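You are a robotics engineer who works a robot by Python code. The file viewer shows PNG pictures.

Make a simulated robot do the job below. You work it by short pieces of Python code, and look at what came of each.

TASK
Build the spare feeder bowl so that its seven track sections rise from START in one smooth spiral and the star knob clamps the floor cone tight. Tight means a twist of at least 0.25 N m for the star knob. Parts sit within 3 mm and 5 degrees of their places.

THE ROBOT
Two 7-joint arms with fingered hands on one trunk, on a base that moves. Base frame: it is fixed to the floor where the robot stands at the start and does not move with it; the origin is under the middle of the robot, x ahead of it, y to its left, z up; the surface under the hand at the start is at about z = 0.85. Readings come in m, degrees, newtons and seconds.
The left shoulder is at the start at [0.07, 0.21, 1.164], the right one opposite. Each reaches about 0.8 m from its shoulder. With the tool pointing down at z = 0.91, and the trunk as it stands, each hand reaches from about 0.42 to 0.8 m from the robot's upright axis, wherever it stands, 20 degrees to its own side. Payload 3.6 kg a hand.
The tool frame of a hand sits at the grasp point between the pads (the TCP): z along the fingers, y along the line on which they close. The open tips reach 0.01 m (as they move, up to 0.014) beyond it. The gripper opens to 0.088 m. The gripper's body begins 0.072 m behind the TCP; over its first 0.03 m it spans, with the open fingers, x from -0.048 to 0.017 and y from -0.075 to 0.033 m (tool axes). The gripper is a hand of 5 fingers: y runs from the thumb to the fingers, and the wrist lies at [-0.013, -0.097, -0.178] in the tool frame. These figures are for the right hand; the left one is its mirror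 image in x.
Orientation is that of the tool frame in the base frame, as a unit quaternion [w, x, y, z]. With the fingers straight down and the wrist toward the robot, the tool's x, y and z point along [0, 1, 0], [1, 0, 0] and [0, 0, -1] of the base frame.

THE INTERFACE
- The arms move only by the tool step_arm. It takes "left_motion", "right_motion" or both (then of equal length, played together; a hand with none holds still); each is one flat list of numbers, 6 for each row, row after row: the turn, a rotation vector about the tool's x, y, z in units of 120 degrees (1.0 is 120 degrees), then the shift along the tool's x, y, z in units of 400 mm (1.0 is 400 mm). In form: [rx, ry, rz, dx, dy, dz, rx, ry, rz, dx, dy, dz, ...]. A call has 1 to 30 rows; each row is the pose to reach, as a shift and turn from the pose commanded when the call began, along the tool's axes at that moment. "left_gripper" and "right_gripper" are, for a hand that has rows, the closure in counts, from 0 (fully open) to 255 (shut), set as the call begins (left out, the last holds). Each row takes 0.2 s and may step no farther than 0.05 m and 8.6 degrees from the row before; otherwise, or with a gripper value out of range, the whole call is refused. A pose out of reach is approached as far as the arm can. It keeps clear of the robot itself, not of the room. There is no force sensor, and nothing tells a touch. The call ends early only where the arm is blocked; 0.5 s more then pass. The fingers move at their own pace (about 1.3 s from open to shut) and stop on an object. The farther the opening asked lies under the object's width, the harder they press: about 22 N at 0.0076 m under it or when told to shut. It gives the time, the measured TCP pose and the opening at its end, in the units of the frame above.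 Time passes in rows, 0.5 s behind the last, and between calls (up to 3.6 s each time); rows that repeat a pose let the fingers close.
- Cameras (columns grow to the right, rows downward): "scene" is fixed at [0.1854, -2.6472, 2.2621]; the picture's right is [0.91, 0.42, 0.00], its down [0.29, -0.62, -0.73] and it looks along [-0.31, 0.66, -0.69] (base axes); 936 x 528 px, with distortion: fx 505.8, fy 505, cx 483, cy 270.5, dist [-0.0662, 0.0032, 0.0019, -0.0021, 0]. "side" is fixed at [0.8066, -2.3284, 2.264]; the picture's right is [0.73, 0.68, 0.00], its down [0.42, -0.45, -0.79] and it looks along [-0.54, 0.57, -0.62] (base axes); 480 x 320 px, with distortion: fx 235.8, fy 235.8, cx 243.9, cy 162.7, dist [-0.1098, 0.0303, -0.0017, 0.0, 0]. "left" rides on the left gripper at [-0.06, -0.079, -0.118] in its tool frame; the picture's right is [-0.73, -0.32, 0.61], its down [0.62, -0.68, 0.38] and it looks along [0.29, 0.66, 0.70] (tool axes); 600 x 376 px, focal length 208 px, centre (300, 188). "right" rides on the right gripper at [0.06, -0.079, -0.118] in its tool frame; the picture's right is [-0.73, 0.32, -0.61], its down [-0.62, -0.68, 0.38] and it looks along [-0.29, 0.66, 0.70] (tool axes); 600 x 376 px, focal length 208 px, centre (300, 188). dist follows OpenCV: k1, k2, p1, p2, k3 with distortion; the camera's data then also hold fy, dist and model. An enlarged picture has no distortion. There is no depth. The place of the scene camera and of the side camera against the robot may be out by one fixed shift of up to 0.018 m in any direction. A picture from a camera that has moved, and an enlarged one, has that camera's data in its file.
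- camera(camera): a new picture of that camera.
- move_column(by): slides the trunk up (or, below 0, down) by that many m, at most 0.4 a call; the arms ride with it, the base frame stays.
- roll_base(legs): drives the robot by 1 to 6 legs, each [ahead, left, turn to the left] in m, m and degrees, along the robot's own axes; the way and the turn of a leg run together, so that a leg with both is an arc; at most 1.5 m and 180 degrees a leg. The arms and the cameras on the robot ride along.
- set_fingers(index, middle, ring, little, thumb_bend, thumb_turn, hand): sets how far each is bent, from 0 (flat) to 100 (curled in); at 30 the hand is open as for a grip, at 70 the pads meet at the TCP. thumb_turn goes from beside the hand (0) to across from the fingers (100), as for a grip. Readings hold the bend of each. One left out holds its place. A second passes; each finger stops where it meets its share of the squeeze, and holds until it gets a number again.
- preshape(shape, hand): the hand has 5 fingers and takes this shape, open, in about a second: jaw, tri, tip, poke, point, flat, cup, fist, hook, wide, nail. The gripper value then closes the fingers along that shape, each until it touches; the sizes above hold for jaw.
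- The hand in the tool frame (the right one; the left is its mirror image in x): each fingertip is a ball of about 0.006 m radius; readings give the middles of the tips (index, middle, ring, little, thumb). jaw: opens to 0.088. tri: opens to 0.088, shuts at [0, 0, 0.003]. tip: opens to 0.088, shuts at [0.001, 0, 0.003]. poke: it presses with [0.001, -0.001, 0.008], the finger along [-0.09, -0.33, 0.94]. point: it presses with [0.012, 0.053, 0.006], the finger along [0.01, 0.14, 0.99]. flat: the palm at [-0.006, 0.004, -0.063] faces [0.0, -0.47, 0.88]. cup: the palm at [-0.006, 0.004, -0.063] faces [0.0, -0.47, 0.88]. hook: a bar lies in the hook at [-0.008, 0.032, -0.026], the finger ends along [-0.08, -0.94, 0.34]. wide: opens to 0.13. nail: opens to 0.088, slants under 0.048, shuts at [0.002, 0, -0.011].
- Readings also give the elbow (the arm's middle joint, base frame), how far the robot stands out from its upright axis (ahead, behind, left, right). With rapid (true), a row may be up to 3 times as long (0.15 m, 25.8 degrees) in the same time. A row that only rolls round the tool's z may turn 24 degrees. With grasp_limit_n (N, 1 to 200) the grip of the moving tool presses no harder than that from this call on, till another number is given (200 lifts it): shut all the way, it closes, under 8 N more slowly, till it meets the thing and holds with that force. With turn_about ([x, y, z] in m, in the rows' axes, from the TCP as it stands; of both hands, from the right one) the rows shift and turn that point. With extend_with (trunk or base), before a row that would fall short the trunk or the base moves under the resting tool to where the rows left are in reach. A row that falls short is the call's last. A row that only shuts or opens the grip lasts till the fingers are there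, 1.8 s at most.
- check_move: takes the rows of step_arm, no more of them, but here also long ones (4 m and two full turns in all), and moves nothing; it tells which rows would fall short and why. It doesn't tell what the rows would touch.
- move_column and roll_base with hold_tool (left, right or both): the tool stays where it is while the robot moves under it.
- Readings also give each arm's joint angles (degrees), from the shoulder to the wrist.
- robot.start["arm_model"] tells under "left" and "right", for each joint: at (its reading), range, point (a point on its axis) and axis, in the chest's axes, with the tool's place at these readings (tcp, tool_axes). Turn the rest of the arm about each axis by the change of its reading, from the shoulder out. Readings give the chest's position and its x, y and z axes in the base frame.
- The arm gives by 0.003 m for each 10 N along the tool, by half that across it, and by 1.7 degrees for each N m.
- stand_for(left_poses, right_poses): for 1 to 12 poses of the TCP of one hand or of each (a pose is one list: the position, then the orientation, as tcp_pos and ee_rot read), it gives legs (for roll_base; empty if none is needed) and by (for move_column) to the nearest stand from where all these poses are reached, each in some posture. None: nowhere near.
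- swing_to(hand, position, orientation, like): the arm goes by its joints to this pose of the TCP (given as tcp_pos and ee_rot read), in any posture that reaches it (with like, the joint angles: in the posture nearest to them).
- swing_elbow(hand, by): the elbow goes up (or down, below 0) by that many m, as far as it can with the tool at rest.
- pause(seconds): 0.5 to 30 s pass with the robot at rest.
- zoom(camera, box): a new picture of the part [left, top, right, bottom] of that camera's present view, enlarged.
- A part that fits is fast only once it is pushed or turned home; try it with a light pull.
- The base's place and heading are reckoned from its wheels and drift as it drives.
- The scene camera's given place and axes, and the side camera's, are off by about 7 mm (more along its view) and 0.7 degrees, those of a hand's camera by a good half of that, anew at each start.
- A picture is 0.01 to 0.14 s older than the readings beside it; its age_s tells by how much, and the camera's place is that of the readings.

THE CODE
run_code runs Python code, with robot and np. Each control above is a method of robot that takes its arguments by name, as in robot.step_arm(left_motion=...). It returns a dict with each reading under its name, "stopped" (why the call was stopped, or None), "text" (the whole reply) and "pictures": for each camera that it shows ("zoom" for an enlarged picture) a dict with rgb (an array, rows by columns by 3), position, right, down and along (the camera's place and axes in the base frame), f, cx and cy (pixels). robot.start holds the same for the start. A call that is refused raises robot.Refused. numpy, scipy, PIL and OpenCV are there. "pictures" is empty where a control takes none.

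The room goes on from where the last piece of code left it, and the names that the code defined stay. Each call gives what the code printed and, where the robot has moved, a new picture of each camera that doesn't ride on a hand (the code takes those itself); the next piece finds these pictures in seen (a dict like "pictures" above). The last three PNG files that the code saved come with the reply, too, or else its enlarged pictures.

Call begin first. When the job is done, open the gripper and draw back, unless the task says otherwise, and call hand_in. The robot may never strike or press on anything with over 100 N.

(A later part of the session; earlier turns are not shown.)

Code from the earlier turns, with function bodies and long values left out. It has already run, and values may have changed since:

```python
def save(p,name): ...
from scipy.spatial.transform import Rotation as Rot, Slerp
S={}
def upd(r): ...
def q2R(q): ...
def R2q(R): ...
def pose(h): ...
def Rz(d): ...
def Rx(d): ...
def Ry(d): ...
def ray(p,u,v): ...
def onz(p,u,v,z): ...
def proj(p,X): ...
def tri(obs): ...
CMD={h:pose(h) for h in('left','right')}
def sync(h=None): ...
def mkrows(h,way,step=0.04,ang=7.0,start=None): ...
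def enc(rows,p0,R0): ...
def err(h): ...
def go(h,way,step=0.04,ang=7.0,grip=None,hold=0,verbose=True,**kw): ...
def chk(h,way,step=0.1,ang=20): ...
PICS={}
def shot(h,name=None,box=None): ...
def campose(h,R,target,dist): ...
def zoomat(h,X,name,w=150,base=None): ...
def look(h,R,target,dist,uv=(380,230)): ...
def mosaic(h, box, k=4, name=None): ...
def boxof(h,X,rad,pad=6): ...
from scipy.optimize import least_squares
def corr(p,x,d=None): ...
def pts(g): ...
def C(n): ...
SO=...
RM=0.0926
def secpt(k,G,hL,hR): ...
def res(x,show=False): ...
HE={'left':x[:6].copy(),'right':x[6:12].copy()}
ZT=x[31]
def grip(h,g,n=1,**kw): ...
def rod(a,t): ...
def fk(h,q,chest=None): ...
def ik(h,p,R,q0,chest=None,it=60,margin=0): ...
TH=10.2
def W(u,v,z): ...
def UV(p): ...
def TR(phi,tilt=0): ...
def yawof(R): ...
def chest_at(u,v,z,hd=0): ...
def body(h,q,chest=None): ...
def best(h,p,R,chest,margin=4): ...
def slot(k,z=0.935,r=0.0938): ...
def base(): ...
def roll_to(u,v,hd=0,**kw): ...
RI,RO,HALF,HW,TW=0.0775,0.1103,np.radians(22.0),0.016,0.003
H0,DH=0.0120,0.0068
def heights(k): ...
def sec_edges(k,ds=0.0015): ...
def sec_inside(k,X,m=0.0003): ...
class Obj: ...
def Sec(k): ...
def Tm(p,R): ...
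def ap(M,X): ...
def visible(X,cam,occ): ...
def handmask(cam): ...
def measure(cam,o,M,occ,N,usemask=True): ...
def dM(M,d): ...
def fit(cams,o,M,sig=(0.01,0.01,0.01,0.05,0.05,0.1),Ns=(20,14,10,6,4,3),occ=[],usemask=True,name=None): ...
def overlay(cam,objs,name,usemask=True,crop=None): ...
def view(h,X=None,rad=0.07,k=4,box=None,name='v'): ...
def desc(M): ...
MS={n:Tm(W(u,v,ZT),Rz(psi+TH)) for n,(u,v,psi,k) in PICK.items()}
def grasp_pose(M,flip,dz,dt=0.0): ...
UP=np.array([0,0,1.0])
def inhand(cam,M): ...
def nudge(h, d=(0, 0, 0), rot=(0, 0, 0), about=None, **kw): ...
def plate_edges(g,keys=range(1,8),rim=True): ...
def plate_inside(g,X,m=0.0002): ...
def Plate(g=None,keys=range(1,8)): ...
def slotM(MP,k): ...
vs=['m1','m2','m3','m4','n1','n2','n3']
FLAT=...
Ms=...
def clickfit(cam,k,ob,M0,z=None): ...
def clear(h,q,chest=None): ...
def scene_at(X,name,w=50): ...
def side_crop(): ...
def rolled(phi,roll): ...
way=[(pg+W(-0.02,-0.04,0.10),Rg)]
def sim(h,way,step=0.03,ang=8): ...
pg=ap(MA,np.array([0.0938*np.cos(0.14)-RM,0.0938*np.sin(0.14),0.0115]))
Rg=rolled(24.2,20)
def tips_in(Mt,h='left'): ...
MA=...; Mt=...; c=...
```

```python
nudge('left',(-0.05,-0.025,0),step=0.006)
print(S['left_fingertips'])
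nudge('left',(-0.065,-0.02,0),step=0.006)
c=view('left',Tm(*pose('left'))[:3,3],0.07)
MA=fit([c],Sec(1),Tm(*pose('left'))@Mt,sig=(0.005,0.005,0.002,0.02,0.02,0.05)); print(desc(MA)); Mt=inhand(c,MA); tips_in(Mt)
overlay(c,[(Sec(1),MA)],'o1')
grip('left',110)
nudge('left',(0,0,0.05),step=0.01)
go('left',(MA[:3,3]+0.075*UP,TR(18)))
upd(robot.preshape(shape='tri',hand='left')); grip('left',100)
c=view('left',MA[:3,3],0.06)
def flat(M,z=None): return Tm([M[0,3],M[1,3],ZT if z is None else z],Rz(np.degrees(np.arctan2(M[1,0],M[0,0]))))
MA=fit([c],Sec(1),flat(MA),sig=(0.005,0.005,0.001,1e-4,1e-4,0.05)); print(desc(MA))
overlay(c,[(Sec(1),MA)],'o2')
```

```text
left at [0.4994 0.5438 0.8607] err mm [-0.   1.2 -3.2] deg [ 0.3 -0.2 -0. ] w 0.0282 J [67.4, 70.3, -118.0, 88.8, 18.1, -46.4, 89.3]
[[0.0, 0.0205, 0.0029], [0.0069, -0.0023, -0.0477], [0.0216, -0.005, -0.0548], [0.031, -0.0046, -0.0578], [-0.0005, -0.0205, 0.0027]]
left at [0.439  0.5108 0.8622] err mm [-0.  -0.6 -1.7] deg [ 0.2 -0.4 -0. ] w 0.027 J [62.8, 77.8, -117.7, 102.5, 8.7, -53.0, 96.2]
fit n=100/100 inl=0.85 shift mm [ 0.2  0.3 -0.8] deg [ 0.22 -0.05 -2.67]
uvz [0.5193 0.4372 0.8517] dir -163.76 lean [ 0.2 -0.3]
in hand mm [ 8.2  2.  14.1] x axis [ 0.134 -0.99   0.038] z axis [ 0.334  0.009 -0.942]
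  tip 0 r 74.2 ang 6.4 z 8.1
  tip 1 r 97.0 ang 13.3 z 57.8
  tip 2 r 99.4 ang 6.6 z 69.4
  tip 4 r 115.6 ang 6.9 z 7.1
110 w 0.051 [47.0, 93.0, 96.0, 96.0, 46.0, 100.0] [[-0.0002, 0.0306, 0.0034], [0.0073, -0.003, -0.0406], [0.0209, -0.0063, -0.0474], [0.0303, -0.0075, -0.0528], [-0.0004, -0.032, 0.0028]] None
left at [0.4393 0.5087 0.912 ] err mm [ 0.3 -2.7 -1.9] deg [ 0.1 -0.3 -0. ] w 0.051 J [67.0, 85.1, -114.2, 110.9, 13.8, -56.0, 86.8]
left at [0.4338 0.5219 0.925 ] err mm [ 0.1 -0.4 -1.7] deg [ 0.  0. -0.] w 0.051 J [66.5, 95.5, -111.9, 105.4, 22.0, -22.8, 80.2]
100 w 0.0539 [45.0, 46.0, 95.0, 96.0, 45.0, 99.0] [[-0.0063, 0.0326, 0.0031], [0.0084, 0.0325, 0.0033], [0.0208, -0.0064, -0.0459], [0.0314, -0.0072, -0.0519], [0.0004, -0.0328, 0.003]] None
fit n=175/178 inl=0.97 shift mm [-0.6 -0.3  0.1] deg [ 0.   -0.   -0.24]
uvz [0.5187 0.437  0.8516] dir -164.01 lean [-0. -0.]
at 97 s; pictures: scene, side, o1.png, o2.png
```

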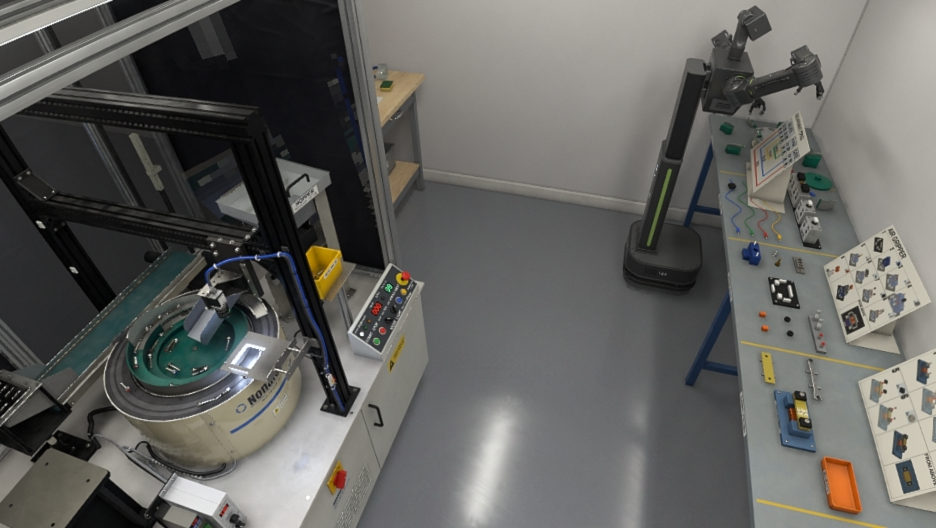

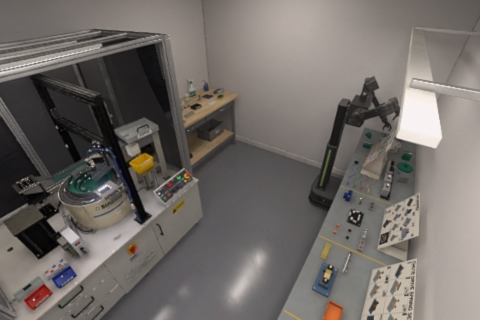

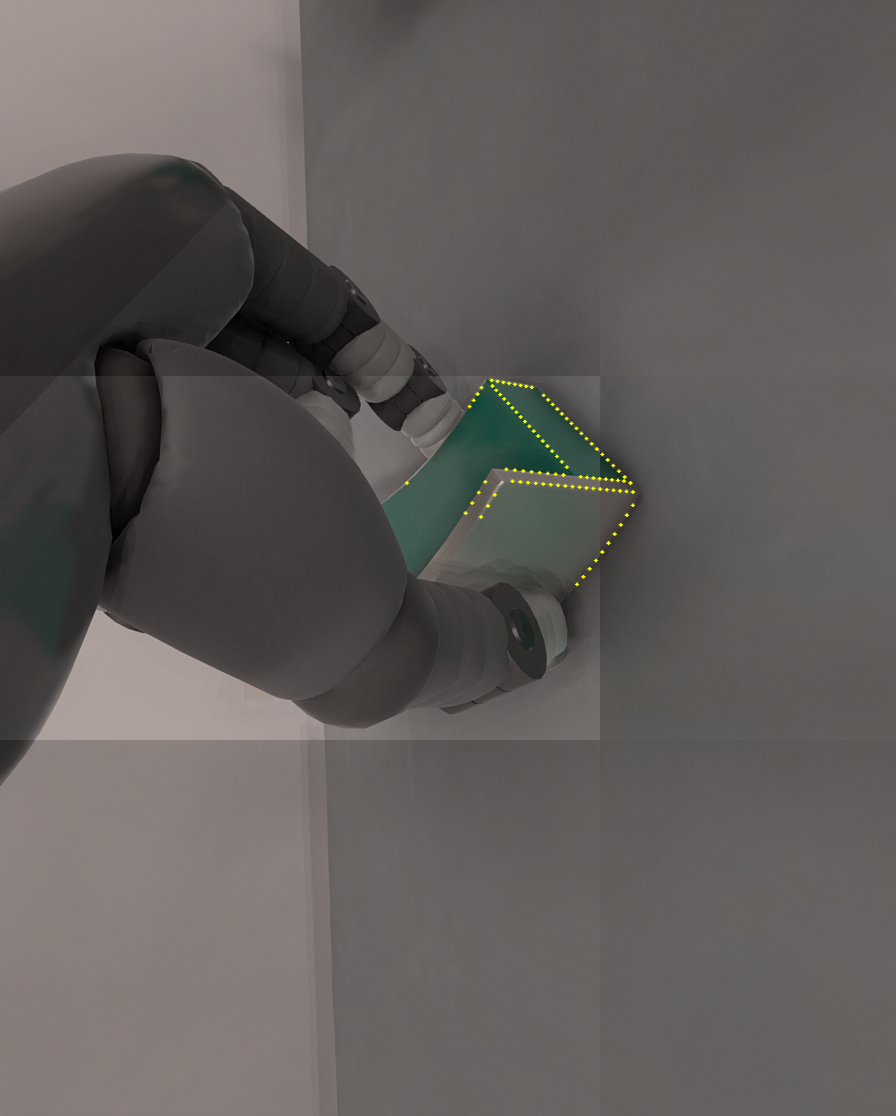

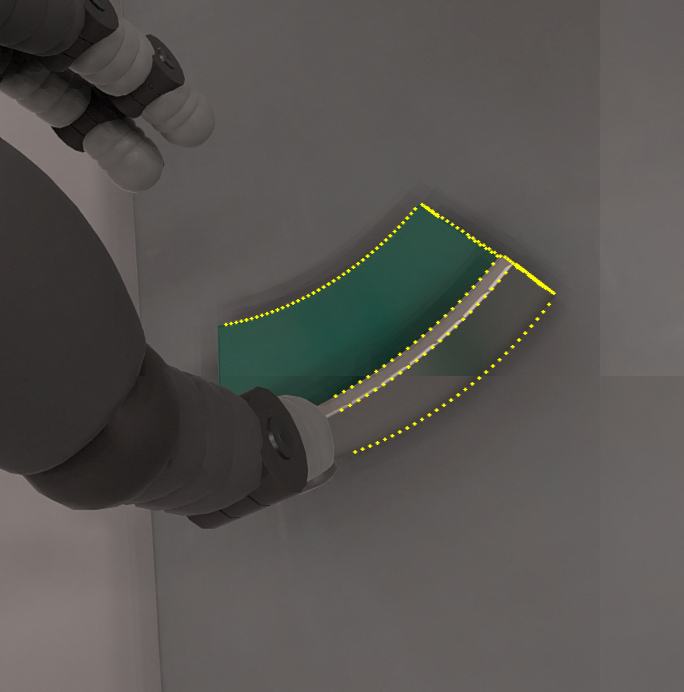

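```python
def centre(h,k,M,flip,dz,dt=0.0,tol=0.0007,name='o1'):
    for it in range(3):
        c=view(h,M[:3,3]+UP*heights(k)[0]*0.5,0.055)
        M=fit([c],Sec(k),flat(M,M[2,3]),sig=(0.005,0.005,0.0007,1e-3,1e-3,0.05))
        pg,Rg=grasp_pose(M,flip,dz,dt); p,R=pose(h); d=pg-p; dy=(yawof(Rg)-yawof(R)+180)%360-180
        print('  off mm',(UV(d)*1000).round(1),'yaw',round(dy,2))
        if np.abs(d).max()<tol and abs(dy)<0.7: break
        nudge(h,UV(d),(0,0,dy),step=0.008,verbose=False)
    overlay(c,[(Sec(k),M)],name); return M
def track(h,k,Mt,name=None,sig=(0.004,0.004,0.003,0.06,0.06,0.06)):
    M=Tm(*pose(h))@Mt; c=view(h,M[:3,3]+UP*heights(k)[0]*0.4,0.05)
    M=fit([c],Sec(k),M,sig=sig,Ns=(14,10,6,4,3)); Mt=inhand(c,M); print('  ',desc(M),'w',S[h+'_grip_width'],S[h+'_bend'],np.array(S[h+'_fingertips'])[[0,1,2,4]].tolist())
    if name: overlay(c,[(Sec(k),M)],name)
    return Mt
sync('left'); pg,Rg=grasp_pose(MA,180,0.0115)
go('left',(pg+0.02*UP,Rg),step=0.02); go('left',(pg+0.001*UP,Rg),step=0.008)
MA=centre('left',1,MA,180,0.0115)
Mt=np.linalg.inv(Tm(*pose('left')))@MA
grip('left',140,grasp_limit_n=6); grip('left',255,grasp_limit_n=6)
Mt=track('left',1,Mt); tips_in(Mt)
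nudge('left',(0,0,0.005),step=0.003)
Mt=track('left',1,Mt,'o1')
for i in range(2):
    upd(robot.pause(seconds=3)); Mt=track('left',1,Mt,'o2')
```

```text
left at [0.4321 0.5206 0.8817] err mm [ 0.2 -0.7 -1.4] deg [ 0.1  0.1 -0. ] w 0.054 J [64.3, 89.3, -117.1, 98.9, 3.8, -19.2, 99.1]
left at [0.4324 0.5201 0.8651] err mm [ 0.5 -1.2  1. ] deg [ 0.3 -0.2  0.1] w 0.054 J [60.7, 86.4, -116.8, 95.9, -6.5, -19.0, 110.7]
fit n=126/129 inl=0.87 shift mm [ 0.5 -0.3 -0.4] deg [0.   0.   0.21]
  off mm [ 0.3  1.  -2.4] yaw 0.16
fit n=113/117 inl=0.81 shift mm [-0.1  1.2  0.6] deg [ 0.   -0.    0.08]
  off mm [0.9 0.4 2.2] yaw 0.24
fit n=136/139 inl=0.84 shift mm [ 0.1 -0.8 -0.5] deg [ 0.    0.01 -0.14]
  off mm [-0.5 -1.9 -0.6] yaw -0.42
140 w 0.0403 [52.0, 52.0, 95.0, 96.0, 50.0, 100.0] [[-0.0067, 0.0257, 0.0037], [0.0077, 0.026, 0.0034], [0.0208, -0.0064, -0.0459], [0.0314, -0.0072, -0.0519], [-0.0001, -0.0276, 0.0017]] None
255 w 0.0317 [57.0, 57.0, 97.0, 98.0, 55.0, 100.0] [[-0.007, 0.0212, 0.0025], [0.0083, 0.0193, 0.0025], [0.0207, -0.0065, -0.0481], [0.0299, -0.007, -0.0536], [-0.001, -0.0221, 0.0021]] None
fit n=97/98 inl=0.84 shift mm [ 0.4  0.4 -0.7] deg [0.28 0.22 0.47]
in hand mm [ 1.9  2.1 13.2] x axis [-0.009 -1.    -0.008] z axis [-0.003  0.008 -1.   ]
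   uvz [0.5195 0.4374 0.8504] dir -163.39 lean [ 0.23 -0.28] w 0.0317 [57.0, 57.0, 97.0, 98.0, 55.0, 100.0] [[-0.007, 0.0212, 0.0025], [0.0083, 0.0193, 0.0025], [0.0207, -0.0065, -0.0481], [-0.001, -0.0221, 0.0021]]
  tip 0 r 74.2 ang 7.0 z 10.9
  tip 1 r 75.7 ang -4.8 z 10.8
  tip 2 r 103.3 ang -10.6 z 61.2
  tip 4 r 116.9 ang 1.3 z 10.9
left at [0.433  0.5193 0.8684] err mm [ 0.4 -1.7  0.1] deg [ 0.  -0.2 -0.2] w 0.029 J [61.4, 86.7, -116.7, 96.4, -3.8, -19.0, 107.9]
fit n=95/96 inl=0.82 shift mm [-0.4  1.2  1.5] deg [ 0.27  0.49 -0.05]
in hand mm [ 3.1  2.1 11.7] x axis [-0.008 -1.    -0.014] z axis [-0.01   0.015 -1.   ]
   uvz [0.5193 0.438  0.8567] dir -163.75 lean [ 0.79 -0.31] w 0.029 [56.0, 57.0, 100.0, 100.0, 56.0, 100.0] [[-0.0078, 0.0211, 0.0049], [0.0083, 0.0193, 0.0025], [0.0212, -0.0059, -0.0536], [-0.0002, -0.0214, 0.0022]]
fit n=95/96 inl=0.81 shift mm [-0.1 -0.1  0.2] deg [ 0.15 -0.1   0.  ]
in hand mm [ 3.1  2.  11.5] x axis [-0.008 -1.    -0.012] z axis [-0.011  0.012 -1.   ]
   uvz [0.5193 0.438  0.8568] dir -163.75 lean [ 0.76 -0.37] w 0.029 [56.0, 57.0, 100.0, 100.0, 56.0, 100.0] [[-0.0078, 0.0211, 0.0049], [0.0083, 0.0193, 0.0025], [0.0209, -0.0057, -0.0539], [-0.0002, -0.0214, 0.0022]]
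fit n=95/96 inl=0.82 shift mm [-0. -0. -0.] deg [-0.16  0.08  0.01]
in hand mm [ 3.1  1.9 11.5] x axis [-0.008 -1.    -0.014] z axis [-0.009  0.014 -1.   ]
   uvz [0.5193 0.4381 0.8568] dir -163.74 lean [ 0.76 -0.29] w 0.029 [56.0, 57.0, 100.0, 100.0, 56.0, 100.0] [[-0.0078, 0.0211, 0.0049], [0.0083, 0.0193, 0.0025], [0.0209, -0.0057, -0.0539], [-0.0002, -0.0214, 0.0022]]
at 110 s; pictures: scene, side, o1.png, o2.png
```

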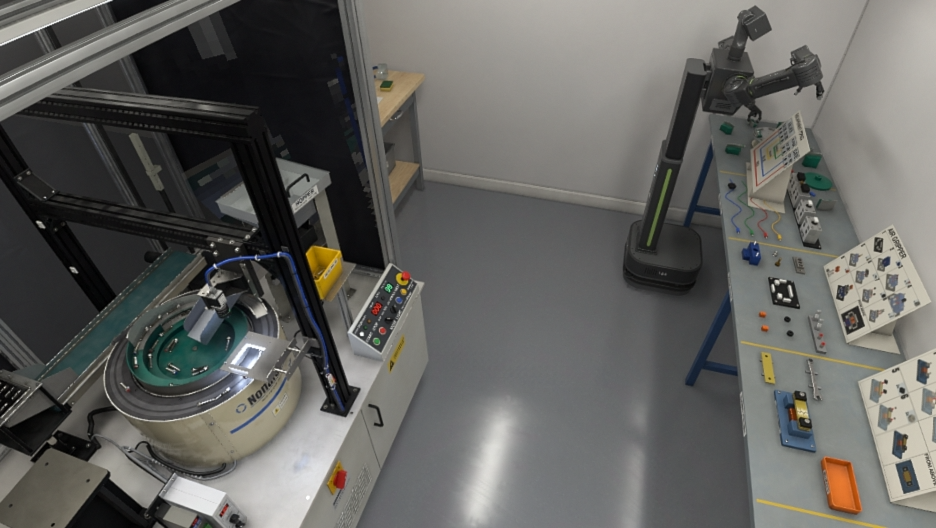

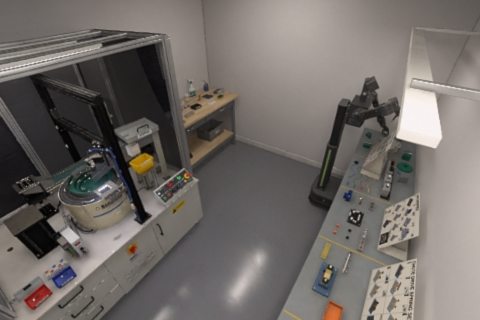

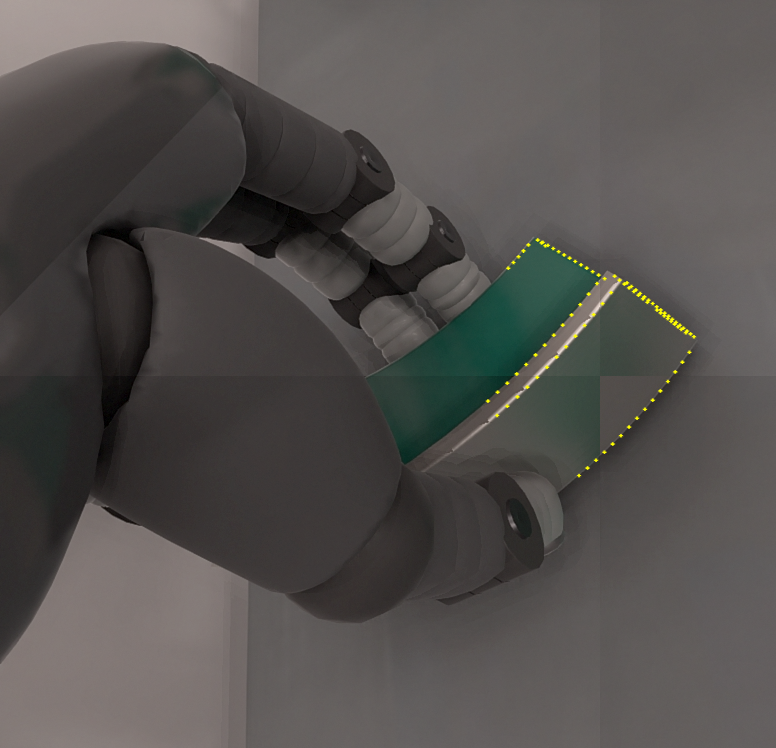

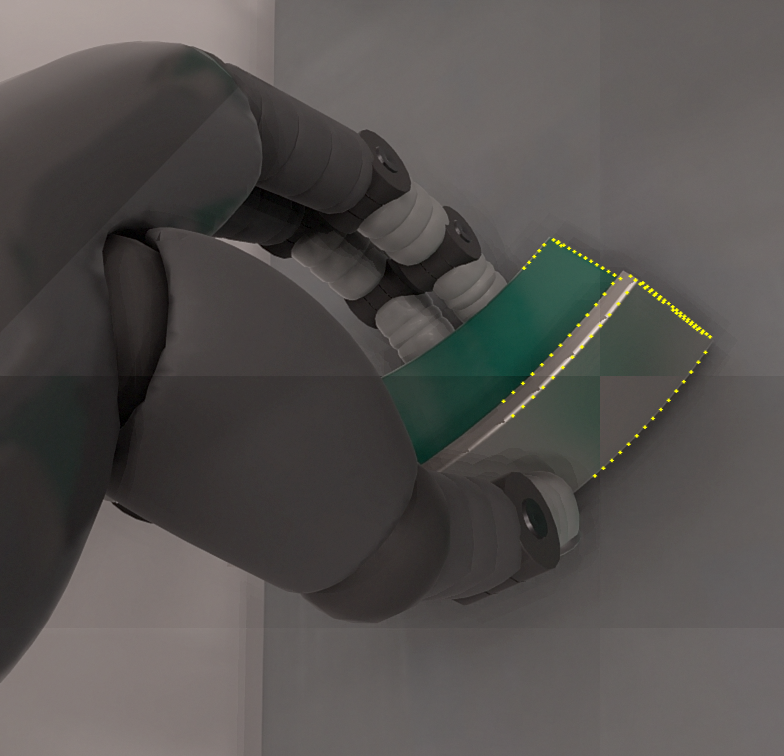

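```python
nudge('left',(0,-0.07,0.003),(0,0,-16),step=0.008,ang=2.5)
Mt=track('left',1,Mt)
nudge('left',(0,0,0.04),step=0.006)
Mt=track('left',1,Mt)
if S['left_grip_width']>0.026:
    nudge('left',(0,0,0.07),step=0.007)
    Mt=track('left',1,Mt,'o1')
```

```text
left at [0.4451 0.4511 0.8707] err mm [ 0.1 -1.  -0.6] deg [ 0.2 -0.1 -0.2] w 0.0289 J [60.6, 86.2, -115.6, 104.2, -7.1, -17.8, 98.1]
fit n=95/96 inl=0.81 shift mm [ 0.3 -0.1  0.6] deg [-0.27  0.11 -0.2 ]
in hand mm [ 3.   2.3 11. ] x axis [-0.005 -1.    -0.016] z axis [-0.004  0.016 -1.   ]
   uvz [0.5203 0.3682 0.8598] dir -179.95 lean [ 0.74 -0.4 ] w 0.0289 [56.0, 57.0, 100.0, 100.0, 56.0, 100.0] [[-0.0078, 0.0211, 0.0049], [0.0083, 0.0193, 0.0025], [0.0209, -0.0057, -0.0539], [-0.0002, -0.0214, 0.0022]]
left at [0.4459 0.4508 0.9114] err mm [ 0.9 -1.3  0.1] deg [ 0.2 -0.1 -0. ] w 0.0289 J [64.2, 92.5, -112.8, 110.7, 13.3, -19.0, 76.1]
fit n=61/92 inl=0.93 shift mm [-3.1 -0.9 -0.1] deg [-1.03  4.19 -0.6 ]
in hand mm [ 2.1 -0.8 11.1] x axis [ 0.007 -0.996 -0.089] z axis [ 0.013  0.089 -0.996]
   uvz [0.5179 0.3669 0.9003] dir 179.55 lean [4.93 0.6 ] w 0.0289 [56.0, 57.0, 100.0, 100.0, 56.0, 100.0] [[-0.0078, 0.0211, 0.0049], [0.0083, 0.0193, 0.0025], [0.0209, -0.0057, -0.0539], [-0.0002, -0.0214, 0.0022]]
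left at [0.4447 0.4509 0.9802] err mm [-0.3 -1.2 -1.1] deg [ 0.2 -0.1 -0.2] w 0.0289 J [61.8, 102.0, -98.7, 120.1, 41.9, -24.5, 48.5]
fit n=77/96 inl=0.87 shift mm [ 3.1  0.7 -0.7] deg [ 1.03 -4.34  0.61]
in hand mm [ 2.8  2.3 11.8] x axis [-0.005 -1.    -0.013] z axis [-0.005  0.014 -1.   ]
   uvz [0.5198 0.3679 0.9684] dir -179.94 lean [ 0.6  -0.42] w 0.0289 [56.0, 57.0, 100.0, 100.0, 56.0, 100.0] [[-0.0078, 0.0211, 0.0049], [0.0083, 0.0193, 0.0025], [0.0209, -0.0057, -0.0539], [-0.0002, -0.0214, 0.0022]]
at 117 s; pictures: scene, side, o1.png
```

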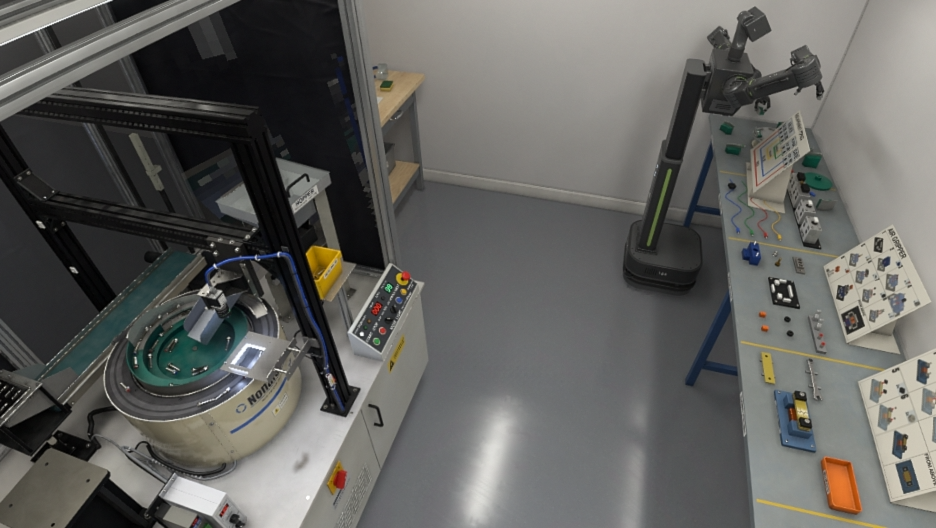

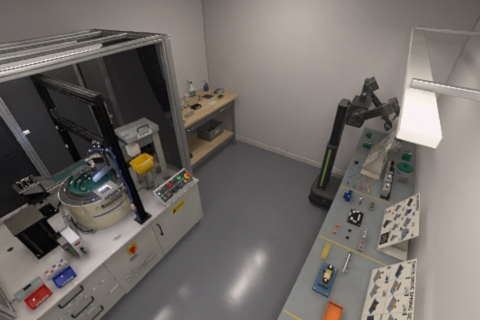

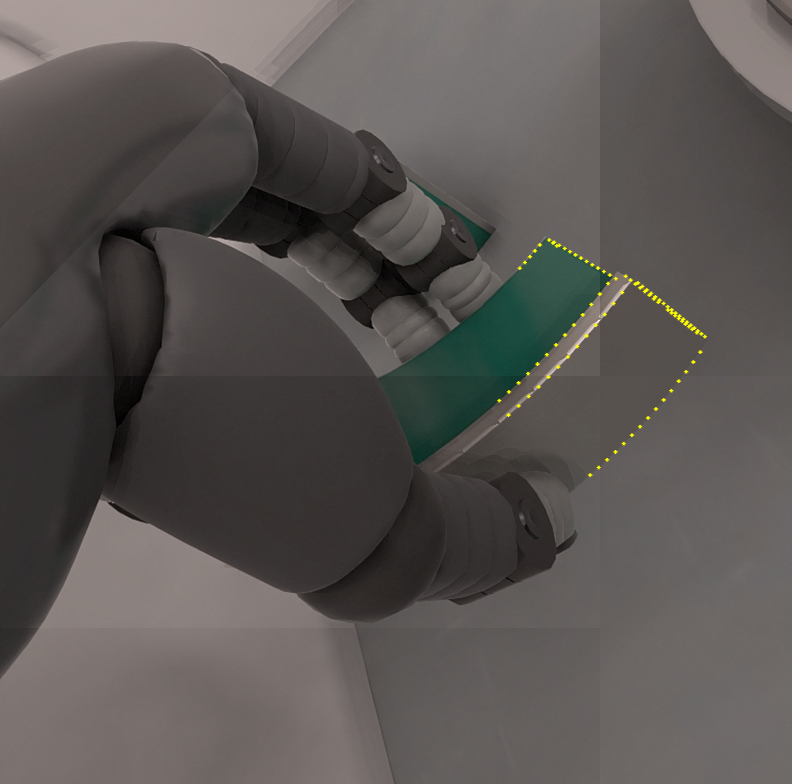

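```python
def capsules(cam):
    h=cam['hand']; t,R=cam['tool']; sx=1 if h=='left' else -1; tips=np.array(cam.get('tips',S[h+'_fingertips'])); caps=[]
    for i in range(4):
        if tips[i][2]>-0.025:
            a=tips[i]+[0,0.008,-0.013]; b=tips[i]+[0,0.013,-0.033]; caps+=[(tips[i],a,0.0068),(a,b,0.008),(b,np.array([tips[i][0],0.022,-0.075]),0.009)]
        else: caps+=[(tips[i],tips[i]+[0,0.004,0.018],0.008),(tips[i]+[0,0.004,0.018],np.array([tips[i][0],0.026,-0.032]),0.008)]
    a=tips[4]+[0,-0.006,-0.015]; b=np.array([0,tips[4][1]*0.7-0.012,-0.042]); c_=np.array([-0.002*sx,-0.024,-0.062]); d=np.array([-0.002*sx,-0.016,-0.085])
    caps+=[(tips[4],a,0.0082),(a,b,0.0095),(b,c_,0.0145),(c_,d,0.016),(np.array([0.008*sx,-0.02,-0.095]),np.array([0.008*sx,0.015,-0.072]),0.024),(np.array([0.012*sx,-0.04,-0.11]),np.array([0.012*sx,-0.08,-0.16]),0.04)]
    return [(t+R@(a+(b-a)*s_),r) for a,b,r in caps for s_ in np.linspace(0,1,8)]
def hand_vis(X,cam):
    if 'caps' not in cam: cam['caps']=capsules(cam)
    Cc=np.array([c for c,r in cam['caps']])-cam['position']; r=np.array([r for c,r in cam['caps']]); d=X-cam['position']; L=np.linalg.norm(d,axis=1); d/=L[:,None]
    s_=np.clip(d@Cc.T,0,(L-0.003)[:,None]); D=np.linalg.norm(d[:,None]*s_[...,None]-Cc[None],axis=2)
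    return ~(D<r[None]).any(1)
def handmask(cam): return np.zeros(cam['rgb'].shape[:2],np.uint8) if 'mask' not in cam else cam['mask']
_vis=visible
def visible(X,cam,occ):
    d=cam['position']-X; d/=np.linalg.norm(d,axis=1)[:,None]
    v=hand_vis(X,cam) if cam.get('usehand',True) else np.ones(len(X),bool); i=np.where(v)[0]
    Y=X[i,None]+d[i,None]*np.r_[np.arange(0.001,0.02,0.0007),np.arange(0.02,0.2,0.0015)][None,:,None]
    for o,M in occ:
        if o.inside: v[i]&=~o.inside(ap(np.linalg.inv(M),Y)).any(1)
    return v
def handmask(cam):
    if 'zero' not in cam: cam['zero']=np.zeros(cam['rgb'].shape[:2],np.uint8)
    return cam['zero']
class Multi(Obj):
    def __init__(s,parts):
        s.parts=parts; s.X=np.concatenate([ap(M,o.X) for o,M in parts]); s.T=np.concatenate([o.T@M[:3,:3].T for o,M in parts]); s.inv=[np.linalg.inv(M) for o,M in parts]
    def inside(s,X):
        out=np.zeros(X.shape[:-1],bool)
        for (o,M),Mi in zip(s.parts,s.inv): out|=o.inside(ap(Mi,X))
        return out
PLACED={0:slotM(np.eye(4),0)}
def Bowl(): return Multi([(Plate(keys=[k for k in range(1,8) if k not in PLACED]),np.eye(4))]+[(Sec(k),M) for k,M in PLACED.items()])
MP=Tm(W(0.5921,0.1741,0.9208),Rz(180+TH))
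def tool_for(Mobj,Mt): T=Mobj@np.linalg.inv(Mt); return T[:3,3],T[:3,:3]
def lifted(M,dz): M=M.copy(); M[2,3]+=dz; return M
P=tool_for(lifted(slotM(MP,1),0.04),Mt)
sim('left',P)
go('left',P,step=0.012,ang=4)
def look2(h,k,Mt,MP,name='o1',sigP=(0.004,0.004,0.002,0.004,0.004,0.01),sigS=(0.0015,0.0015,0.001,0.012,0.012,0.02),Ns=(14,10,6,4,3),k4=4):
    M=Tm(*pose(h))@Mt; b1=boxof(h,MP[:3,3],0.115); b2=boxof(h,M[:3,3]+UP*heights(k)[0]*0.4,0.05)
    c=view(h,box=[max(min(b1[0],b2[0]),200),min(b1[1],b2[1]),max(b1[2],b2[2]),max(b1[3],b2[3])],k=k4); B=Bowl()
    MP=fit([c],B,MP,sig=sigP,occ=[(Sec(k),M)],Ns=Ns); M=fit([c],Sec(k),M,sig=sigS,occ=[(B,MP)],Ns=(8,5,3))
    Mt=inhand(c,M); Rel=np.linalg.inv(slotM(MP,k))@M
    print('plate',desc(MP)); print('REL radial, tangential(+ toward lower), up mm',(Rel[:3,3]*1000).round(2),'rot deg',np.degrees(Rot.from_matrix(Rel[:3,:3]).as_rotvec()).round(2),'w',S[h+'_grip_width'])
    overlay(c,[(B,MP),(Sec(k),M)],name); return Mt,MP,M
Mt,MP,M=look2('left',1,Mt,MP)
```

```text
sim ok {'side': 0.049, 'back': 0.31, 'sign': 0.244} [ 53.  90. -88. 120.  87. -24. -23.]
left at [0.4724 0.3284 0.9723] err mm [ 0.1  0.2 -0.3] deg [0.3 0.  0. ] w 0.0289 J [50.8, 91.1, -85.4, 121.6, 85.7, -24.1, -21.6]
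fit n=627/632 inl=0.91 shift mm [-2.2 -0.5  1.3] deg [ 0.15  0.12 -0.05]
fit n=127/127 inl=0.87 shift mm [-0.9  0.6  1. ] deg [-0.23  0.43 -0.18]
in hand mm [ 2.6  1.2 10.7] x axis [-0.002 -1.    -0.016] z axis [ 0.004  0.016 -1.   ]
plate uvz [0.5899 0.1736 0.9221] dir 179.96 lean [ 0.12 -0.15]
REL radial, tangential(+ toward lower), up mm [-0.   -1.95 39.15] rot deg [ 0.28 -0.12 -0.13] w 0.0289
at 120 s; pictures: scene, side, o1.png
```

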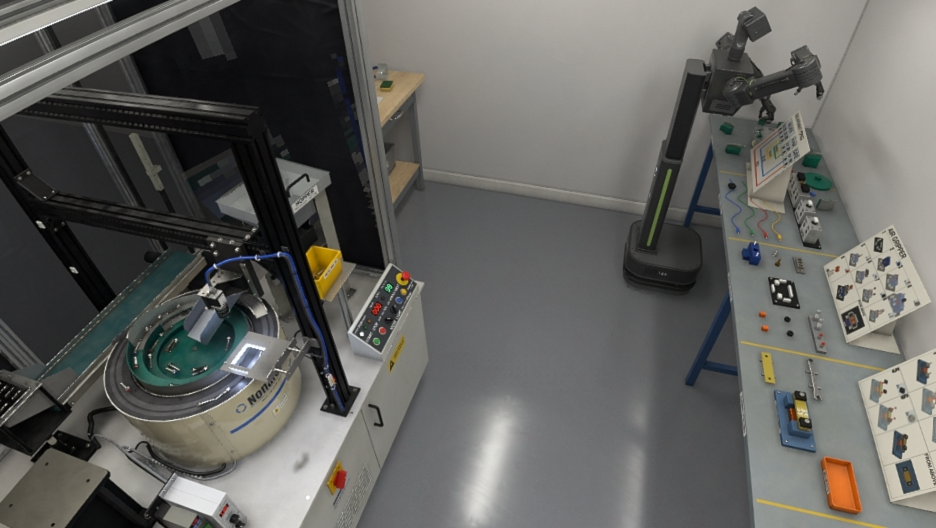

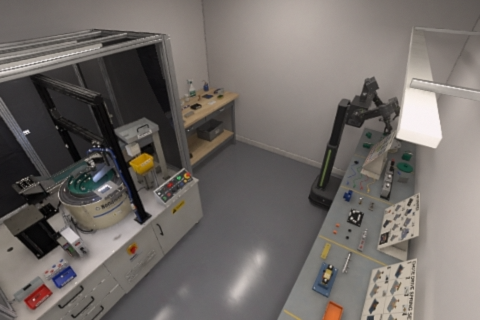

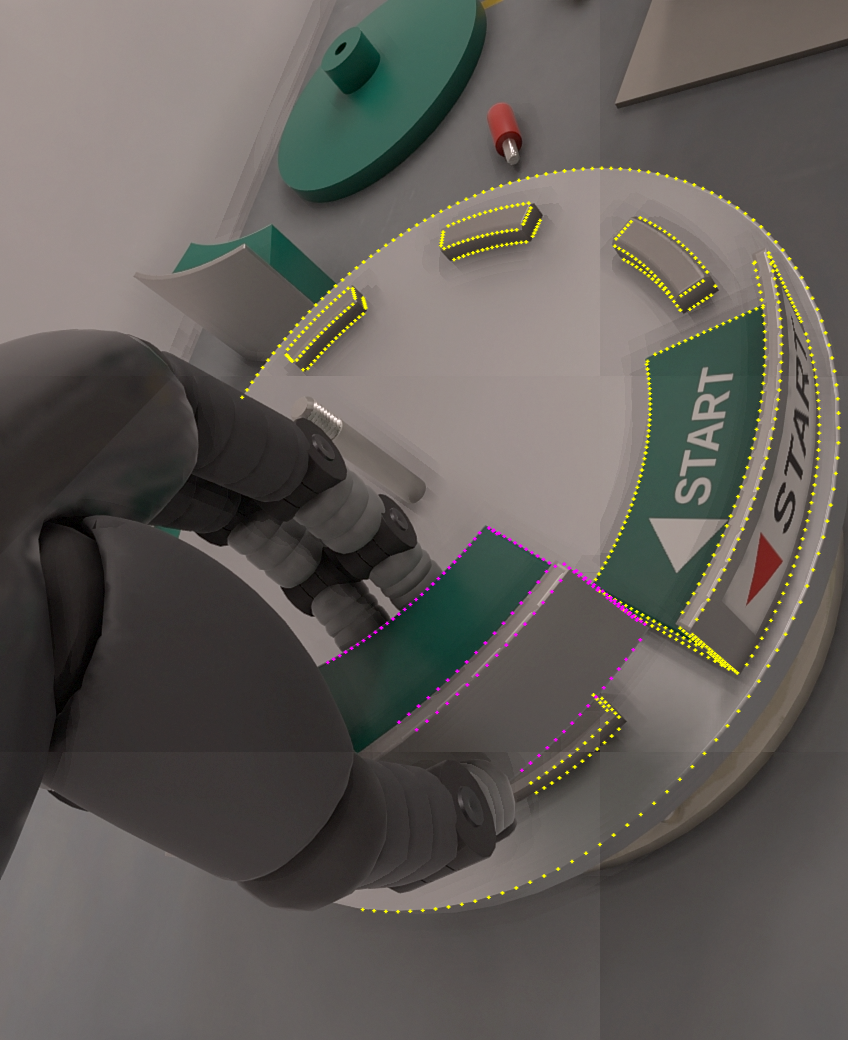

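```python
data=[]
for n,Mp in zip(vs,Ms):
    cc=C(n); cc['tips']=FLAT; cc['usehand']=False
    if n in('m1','m2','m3','m4'): data.append((cc,0,slotM(Mp,0),0.0003))
for sn,k in dict(A=1,B=6,C=4,D=3,E=2,F=7).items():
    for n in SO[sn]:
        cc=C(n); cc['usehand']=False
        if n=='n5' or (sn,n) in(('B','n1'),('F','m4')): continue
        data.append((cc,k,fit([cc],Sec(k),MS[sn],sig=(0.002,0.002,0.001,0.003,0.003,0.02),Ns=(8,5,3)),0.001))
def setg(g):
    global RI,RO,HALF,HW,TW,H0,DH
    RI,RO,HALF,HW,TW,H0,DH=g
g0=np.array([RI,RO,HALF,HW,TW,H0,DH])
_se=sec_edges
def sec_edges(k,ds=0.0015):
    hL,hR=heights(k); E=[]; nom=0.012+0.0068*max(k-0.5,0)
    hh=lambda a:hL+(hR-hL)*(HALF-a)/(2*HALF)
    def P(r,a,z): return np.stack([r*np.cos(a)-RM,r*np.sin(a),z+0*r*a],-1)
    t=np.linspace(0.03,0.97,40); a=HALF*(1-2*t)
    for r,z in[(RI,hh(a)),(RI,0*a),(RO-TW,hh(a)+HW),(RO,hh(a)+HW),(RO,0*a)]: E.append(P(r+0*a,a,z))
    for a0 in(HALF,-HALF):
        h=hh(a0); t=np.linspace(0.08,0.92,18); o=np.ones_like(t)
        E+=[P(RI+(RO-TW-RI)*t,a0*o,h*o),P(RI+(RO-RI)*t,a0*o,0*o)]
        t=np.linspace(0.1,0.9,max(5,int(nom/ds))); o=np.ones_like(t); E+=[P(RI*o,a0*o,h*t),P((RO-TW)*o,a0*o,h*t)]
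        t=np.linspace(0.06,0.94,int((nom+0.016)/ds)); o=np.ones_like(t); E.append(P(RO*o,a0*o,(h+HW)*t))
        t=np.linspace(0.15,0.85,8); o=np.ones_like(t); E.append(P((RO-TW)*o,a0*o,h+HW*t))
    return E
g=g0.copy(); cur=[d[2] for d in data]
for it in range(3):
    setg(g); ms=[measure(cc,Sec(k),Mc,[(Sec(k),Mc)],3) for (cc,k,_,sg),Mc in zip(data,cur)]
    def rs(x):
        setg(x[:7]); out=[]; Xk={k:np.concatenate(sec_edges(k)) for k in{d[1] for d in data}}
        for i,((cc,k,M0,sg),(idx,q,n,w,_)) in enumerate(zip(data,ms)):
            d=x[7+6*i:13+6*i]; e=((proj(cc,ap(dM(M0,d),Xk[k][idx]))-q)*n).sum(1); out+=[np.sign(e)*np.sqrt(np.log1p(e**2)*w)*0.35,d[:3]/sg,d[3:]/0.003]
        return np.concatenate(out)
    xx=least_squares(rs,np.r_[g,np.zeros(6*len(data))],x_scale=1e-3,max_nfev=12).x; g=xx[:7]; cur=[dM(d[2],xx[7+6*i:13+6*i]) for i,d in enumerate(data)]
    print(g*1000,np.degrees(g[2]))
setg(g)
print('START offsets',[ (np.linalg.inv(d[2])@m)[:3,3]*1000 for d,m in zip(data[:4],cur[:4])])
```

```text
fit n=279/281 inl=0.90 shift mm [ 1.  -0.2 -0.5] deg [-0.01  0.   -0.33]
fit n=247/249 inl=0.98 shift mm [ 0.2  0.1 -0.3] deg [-0.03  0.02 -0.21]
fit n=208/208 inl=0.92 shift mm [-0.8  0.1  0.3] deg [ 0.02  0.02 -0.03]
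fit n=361/361 inl=0.96 shift mm [-0.3  0.3  1.4] deg [0.09 0.08 0.27]
fit n=372/386 inl=0.92 shift mm [-1.5  0.9  0. ] deg [-0.01  0.05  0.09]
fit n=246/256 inl=0.94 shift mm [1.4 0.5 1.2] deg [ 0.1 -0.1  0.5]
fit n=241/249 inl=0.98 shift mm [0.3 0.1 2.9] deg [0.1  0.   0.64]
fit n=243/248 inl=0.94 shift mm [-0.1  0.7  0.8] deg [ 0.03 -0.02 -0.46]
fit n=293/305 inl=0.99 shift mm [ 0.1  0.4 -0.3] deg [0.02 0.   0.03]
fit n=303/303 inl=1.00 shift mm [-2.4  1.1 -0.8] deg [ 0.02 -0.01  0.07]
fit n=386/386 inl=0.95 shift mm [0.7 0.3 0.6] deg [ 0.12 -0.    0.28]
fit n=383/389 inl=0.92 shift mm [-1.4  0.5 -0.8] deg [ 0.07 -0.01  0.29]
[ 77.385  110.1337 385.461   15.8519   3.0083  12.3568   6.8499] 22.08528799555888
[ 77.3307 110.1086 385.7821  15.9365   2.9915  12.2482   6.8647] 22.103687426718217
[ 77.3077 110.0972 385.9937  15.9484   2.9919  12.2144   6.863 ] 22.115807262444086
START offsets [array([-0.2467,  0.1087,  0.0791]), array([0.0055, 0.0535, 0.1126]), array([-0.071 ,  0.1993,  0.0588]), array([0.0611, 0.1302, 0.0964])]
at 120 s; pictures: none, as the robot has not moved
```

```python
def servo(h,k,MP,M,up,tang=0.0,rad=0.0,step=0.004,rot=True):
    # move so that the held part goes from M to its slot, lifted by up
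    Mg=slotM(MP,k)@Tm([rad,tang,up],np.eye(3)); Q=Mg[:3,:3]@M[:3,:3].T if rot else np.eye(3)
    p,R=CMD[h]; pm,_=pose(h); off=pm-M[:3,3]
    d=(Mg[:3,3]+Q@off)-pm
    return go(h,(p+d,Q@R),step=step,ang=2)
servo('left',1,MP,M,0.018,-0.0015)
Mt,MP,M=look2('left',1,Mt,MP)
servo('left',1,MP,M,0.008,-0.0003)
Mt,MP,M=look2('left',1,Mt,MP,'o2')
```

```text
left at [0.4712 0.3271 0.9511] err mm [-0.7 -0.7 -0.3] deg [-0.  -0.  -0.1] w 0.0289 J [48.7, 88.8, -86.9, 119.2, 82.9, -20.8, -20.8]
fit n=550/568 inl=0.93 shift mm [ 0.8 -0.3 -1.2] deg [ 0.07 -0.22  0.03]
fit n=122/132 inl=0.76 shift mm [-0.3  0.3 -1.2] deg [-0.02  0.37  0.02]
in hand mm [ 2.6  0.8 11.9] x axis [-0.002 -1.    -0.02 ] z axis [ 0.008  0.02  -1.   ]
plate uvz [0.5907 0.1733 0.9209] dir 179.99 lean [-0.1  -0.22]
REL radial, tangential(+ toward lower), up mm [ 1.34  0.02 18.14] rot deg [ 0.66 -0.16 -0.14] w 0.0289
left at [0.4725 0.3264 0.9399] err mm [-0.6 -0.8 -1.3] deg [ 0.4 -0.1  0.3] w 0.0289 J [47.6, 87.6, -87.5, 118.4, 77.6, -19.1, -16.7]
fit n=568/585 inl=0.92 shift mm [-1.4  0.1  0.9] deg [ 0.01  0.06 -0.04]
fit n=129/132 inl=0.86 shift mm [-0.5 -0.2  0.4] deg [-0.42  0.45  0.93]
in hand mm [ 2.1  0.6 11.6] x axis [-0.018 -1.    -0.021] z axis [ 0.019  0.021 -1.   ]
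plate uvz [0.5893 0.1734 0.9218] dir 179.95 lean [-0.04 -0.23]
REL radial, tangential(+ toward lower), up mm [-0.98 -0.63  6.31] rot deg [ 0.23 -0.11  1.35] w 0.0289
at 123 s; pictures: scene, side, o1.png, o2.png
```

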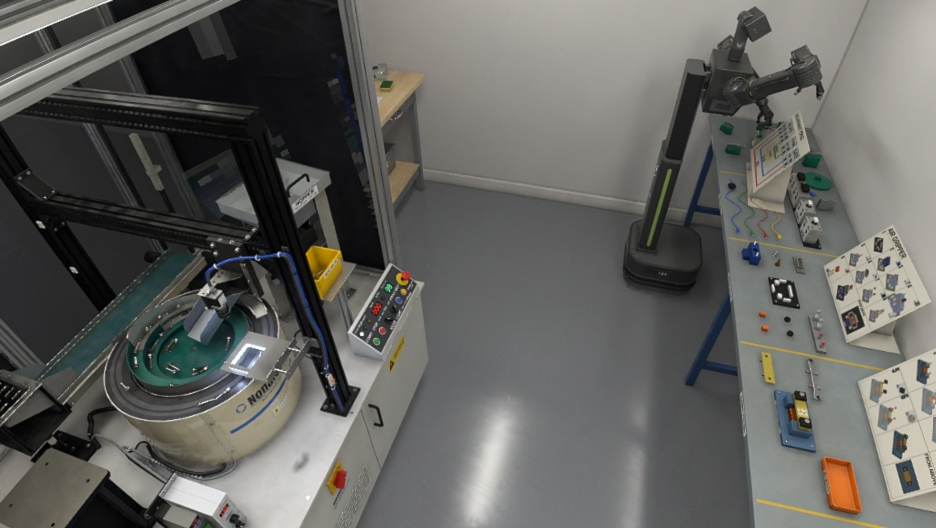

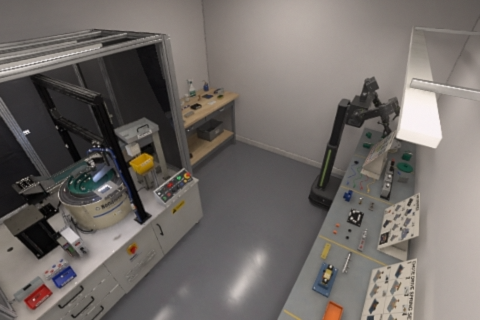

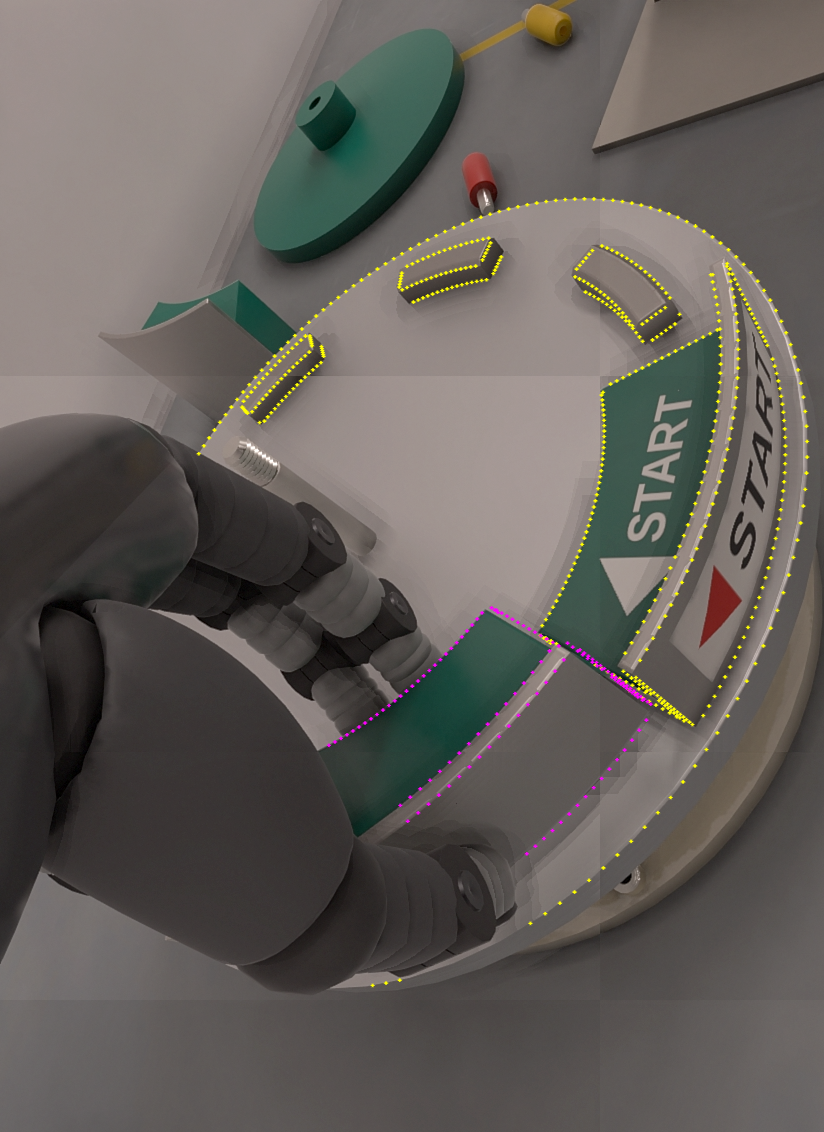

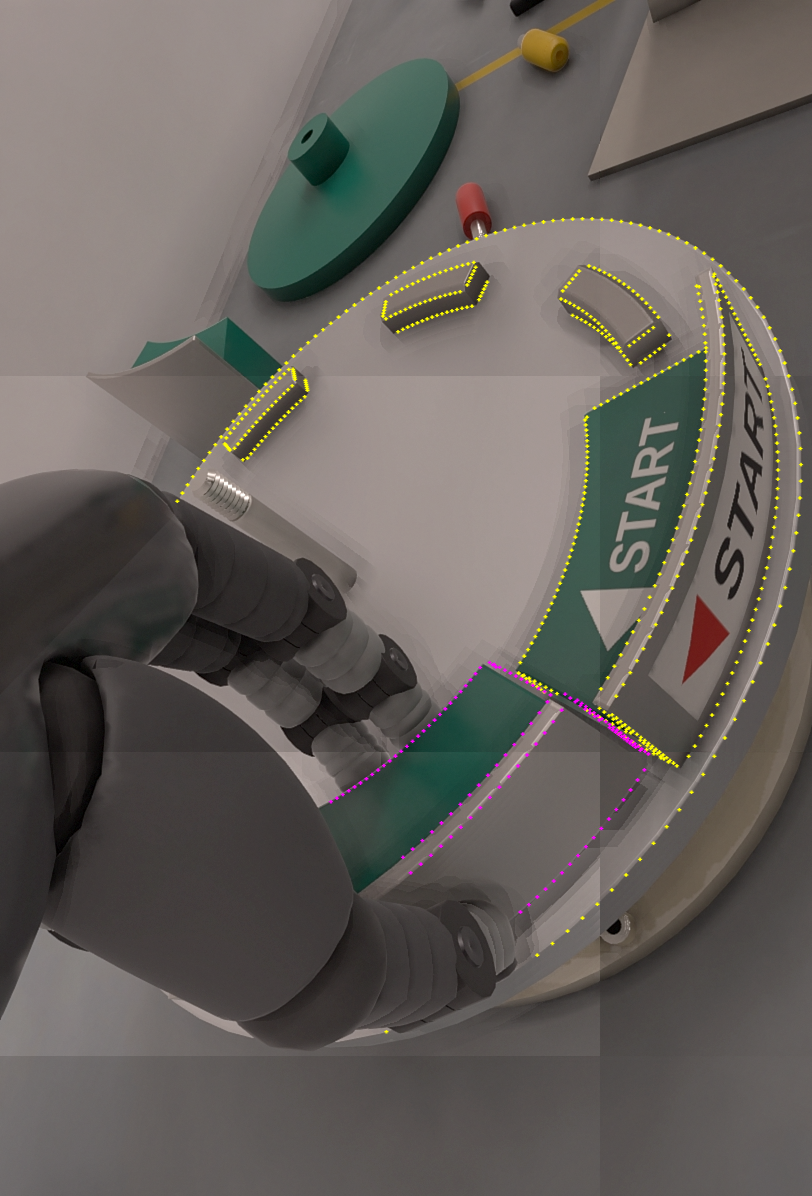

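```python
cL=corr(PICS['v'],HE['left'])
cR=view('right',MP[:3,3],0.12,k=6,name='vr')
B=Bowl(); M=Tm(*pose('left'))@Mt
MPr=fit([cR],B,MP,sig=(0.006,0.006,0.006,0.006,0.006,0.01),occ=[(Sec(1),M)]); print(desc(MPr))
Mr=MPr@np.linalg.inv(MP)@M
overlay(cR,[(B,MPr),(Sec(1),Mr)],'o1')
c6=view('left',box=[290,140,390,250],k=6,name='v6'); overlay(c6,[(Sec(1),M)],'o2'); save(c6,'o3.png')
```

```text
fit n=444/454 inl=0.90 shift mm [-3.1  1.2 -7.6] deg [-0.21  0.33  0.92]
uvz [0.5862 0.1746 0.9143] dir -179.13 lean [ 0.29 -0.02]
at 123 s; pictures: o1.png, o2.png, o3.png
```

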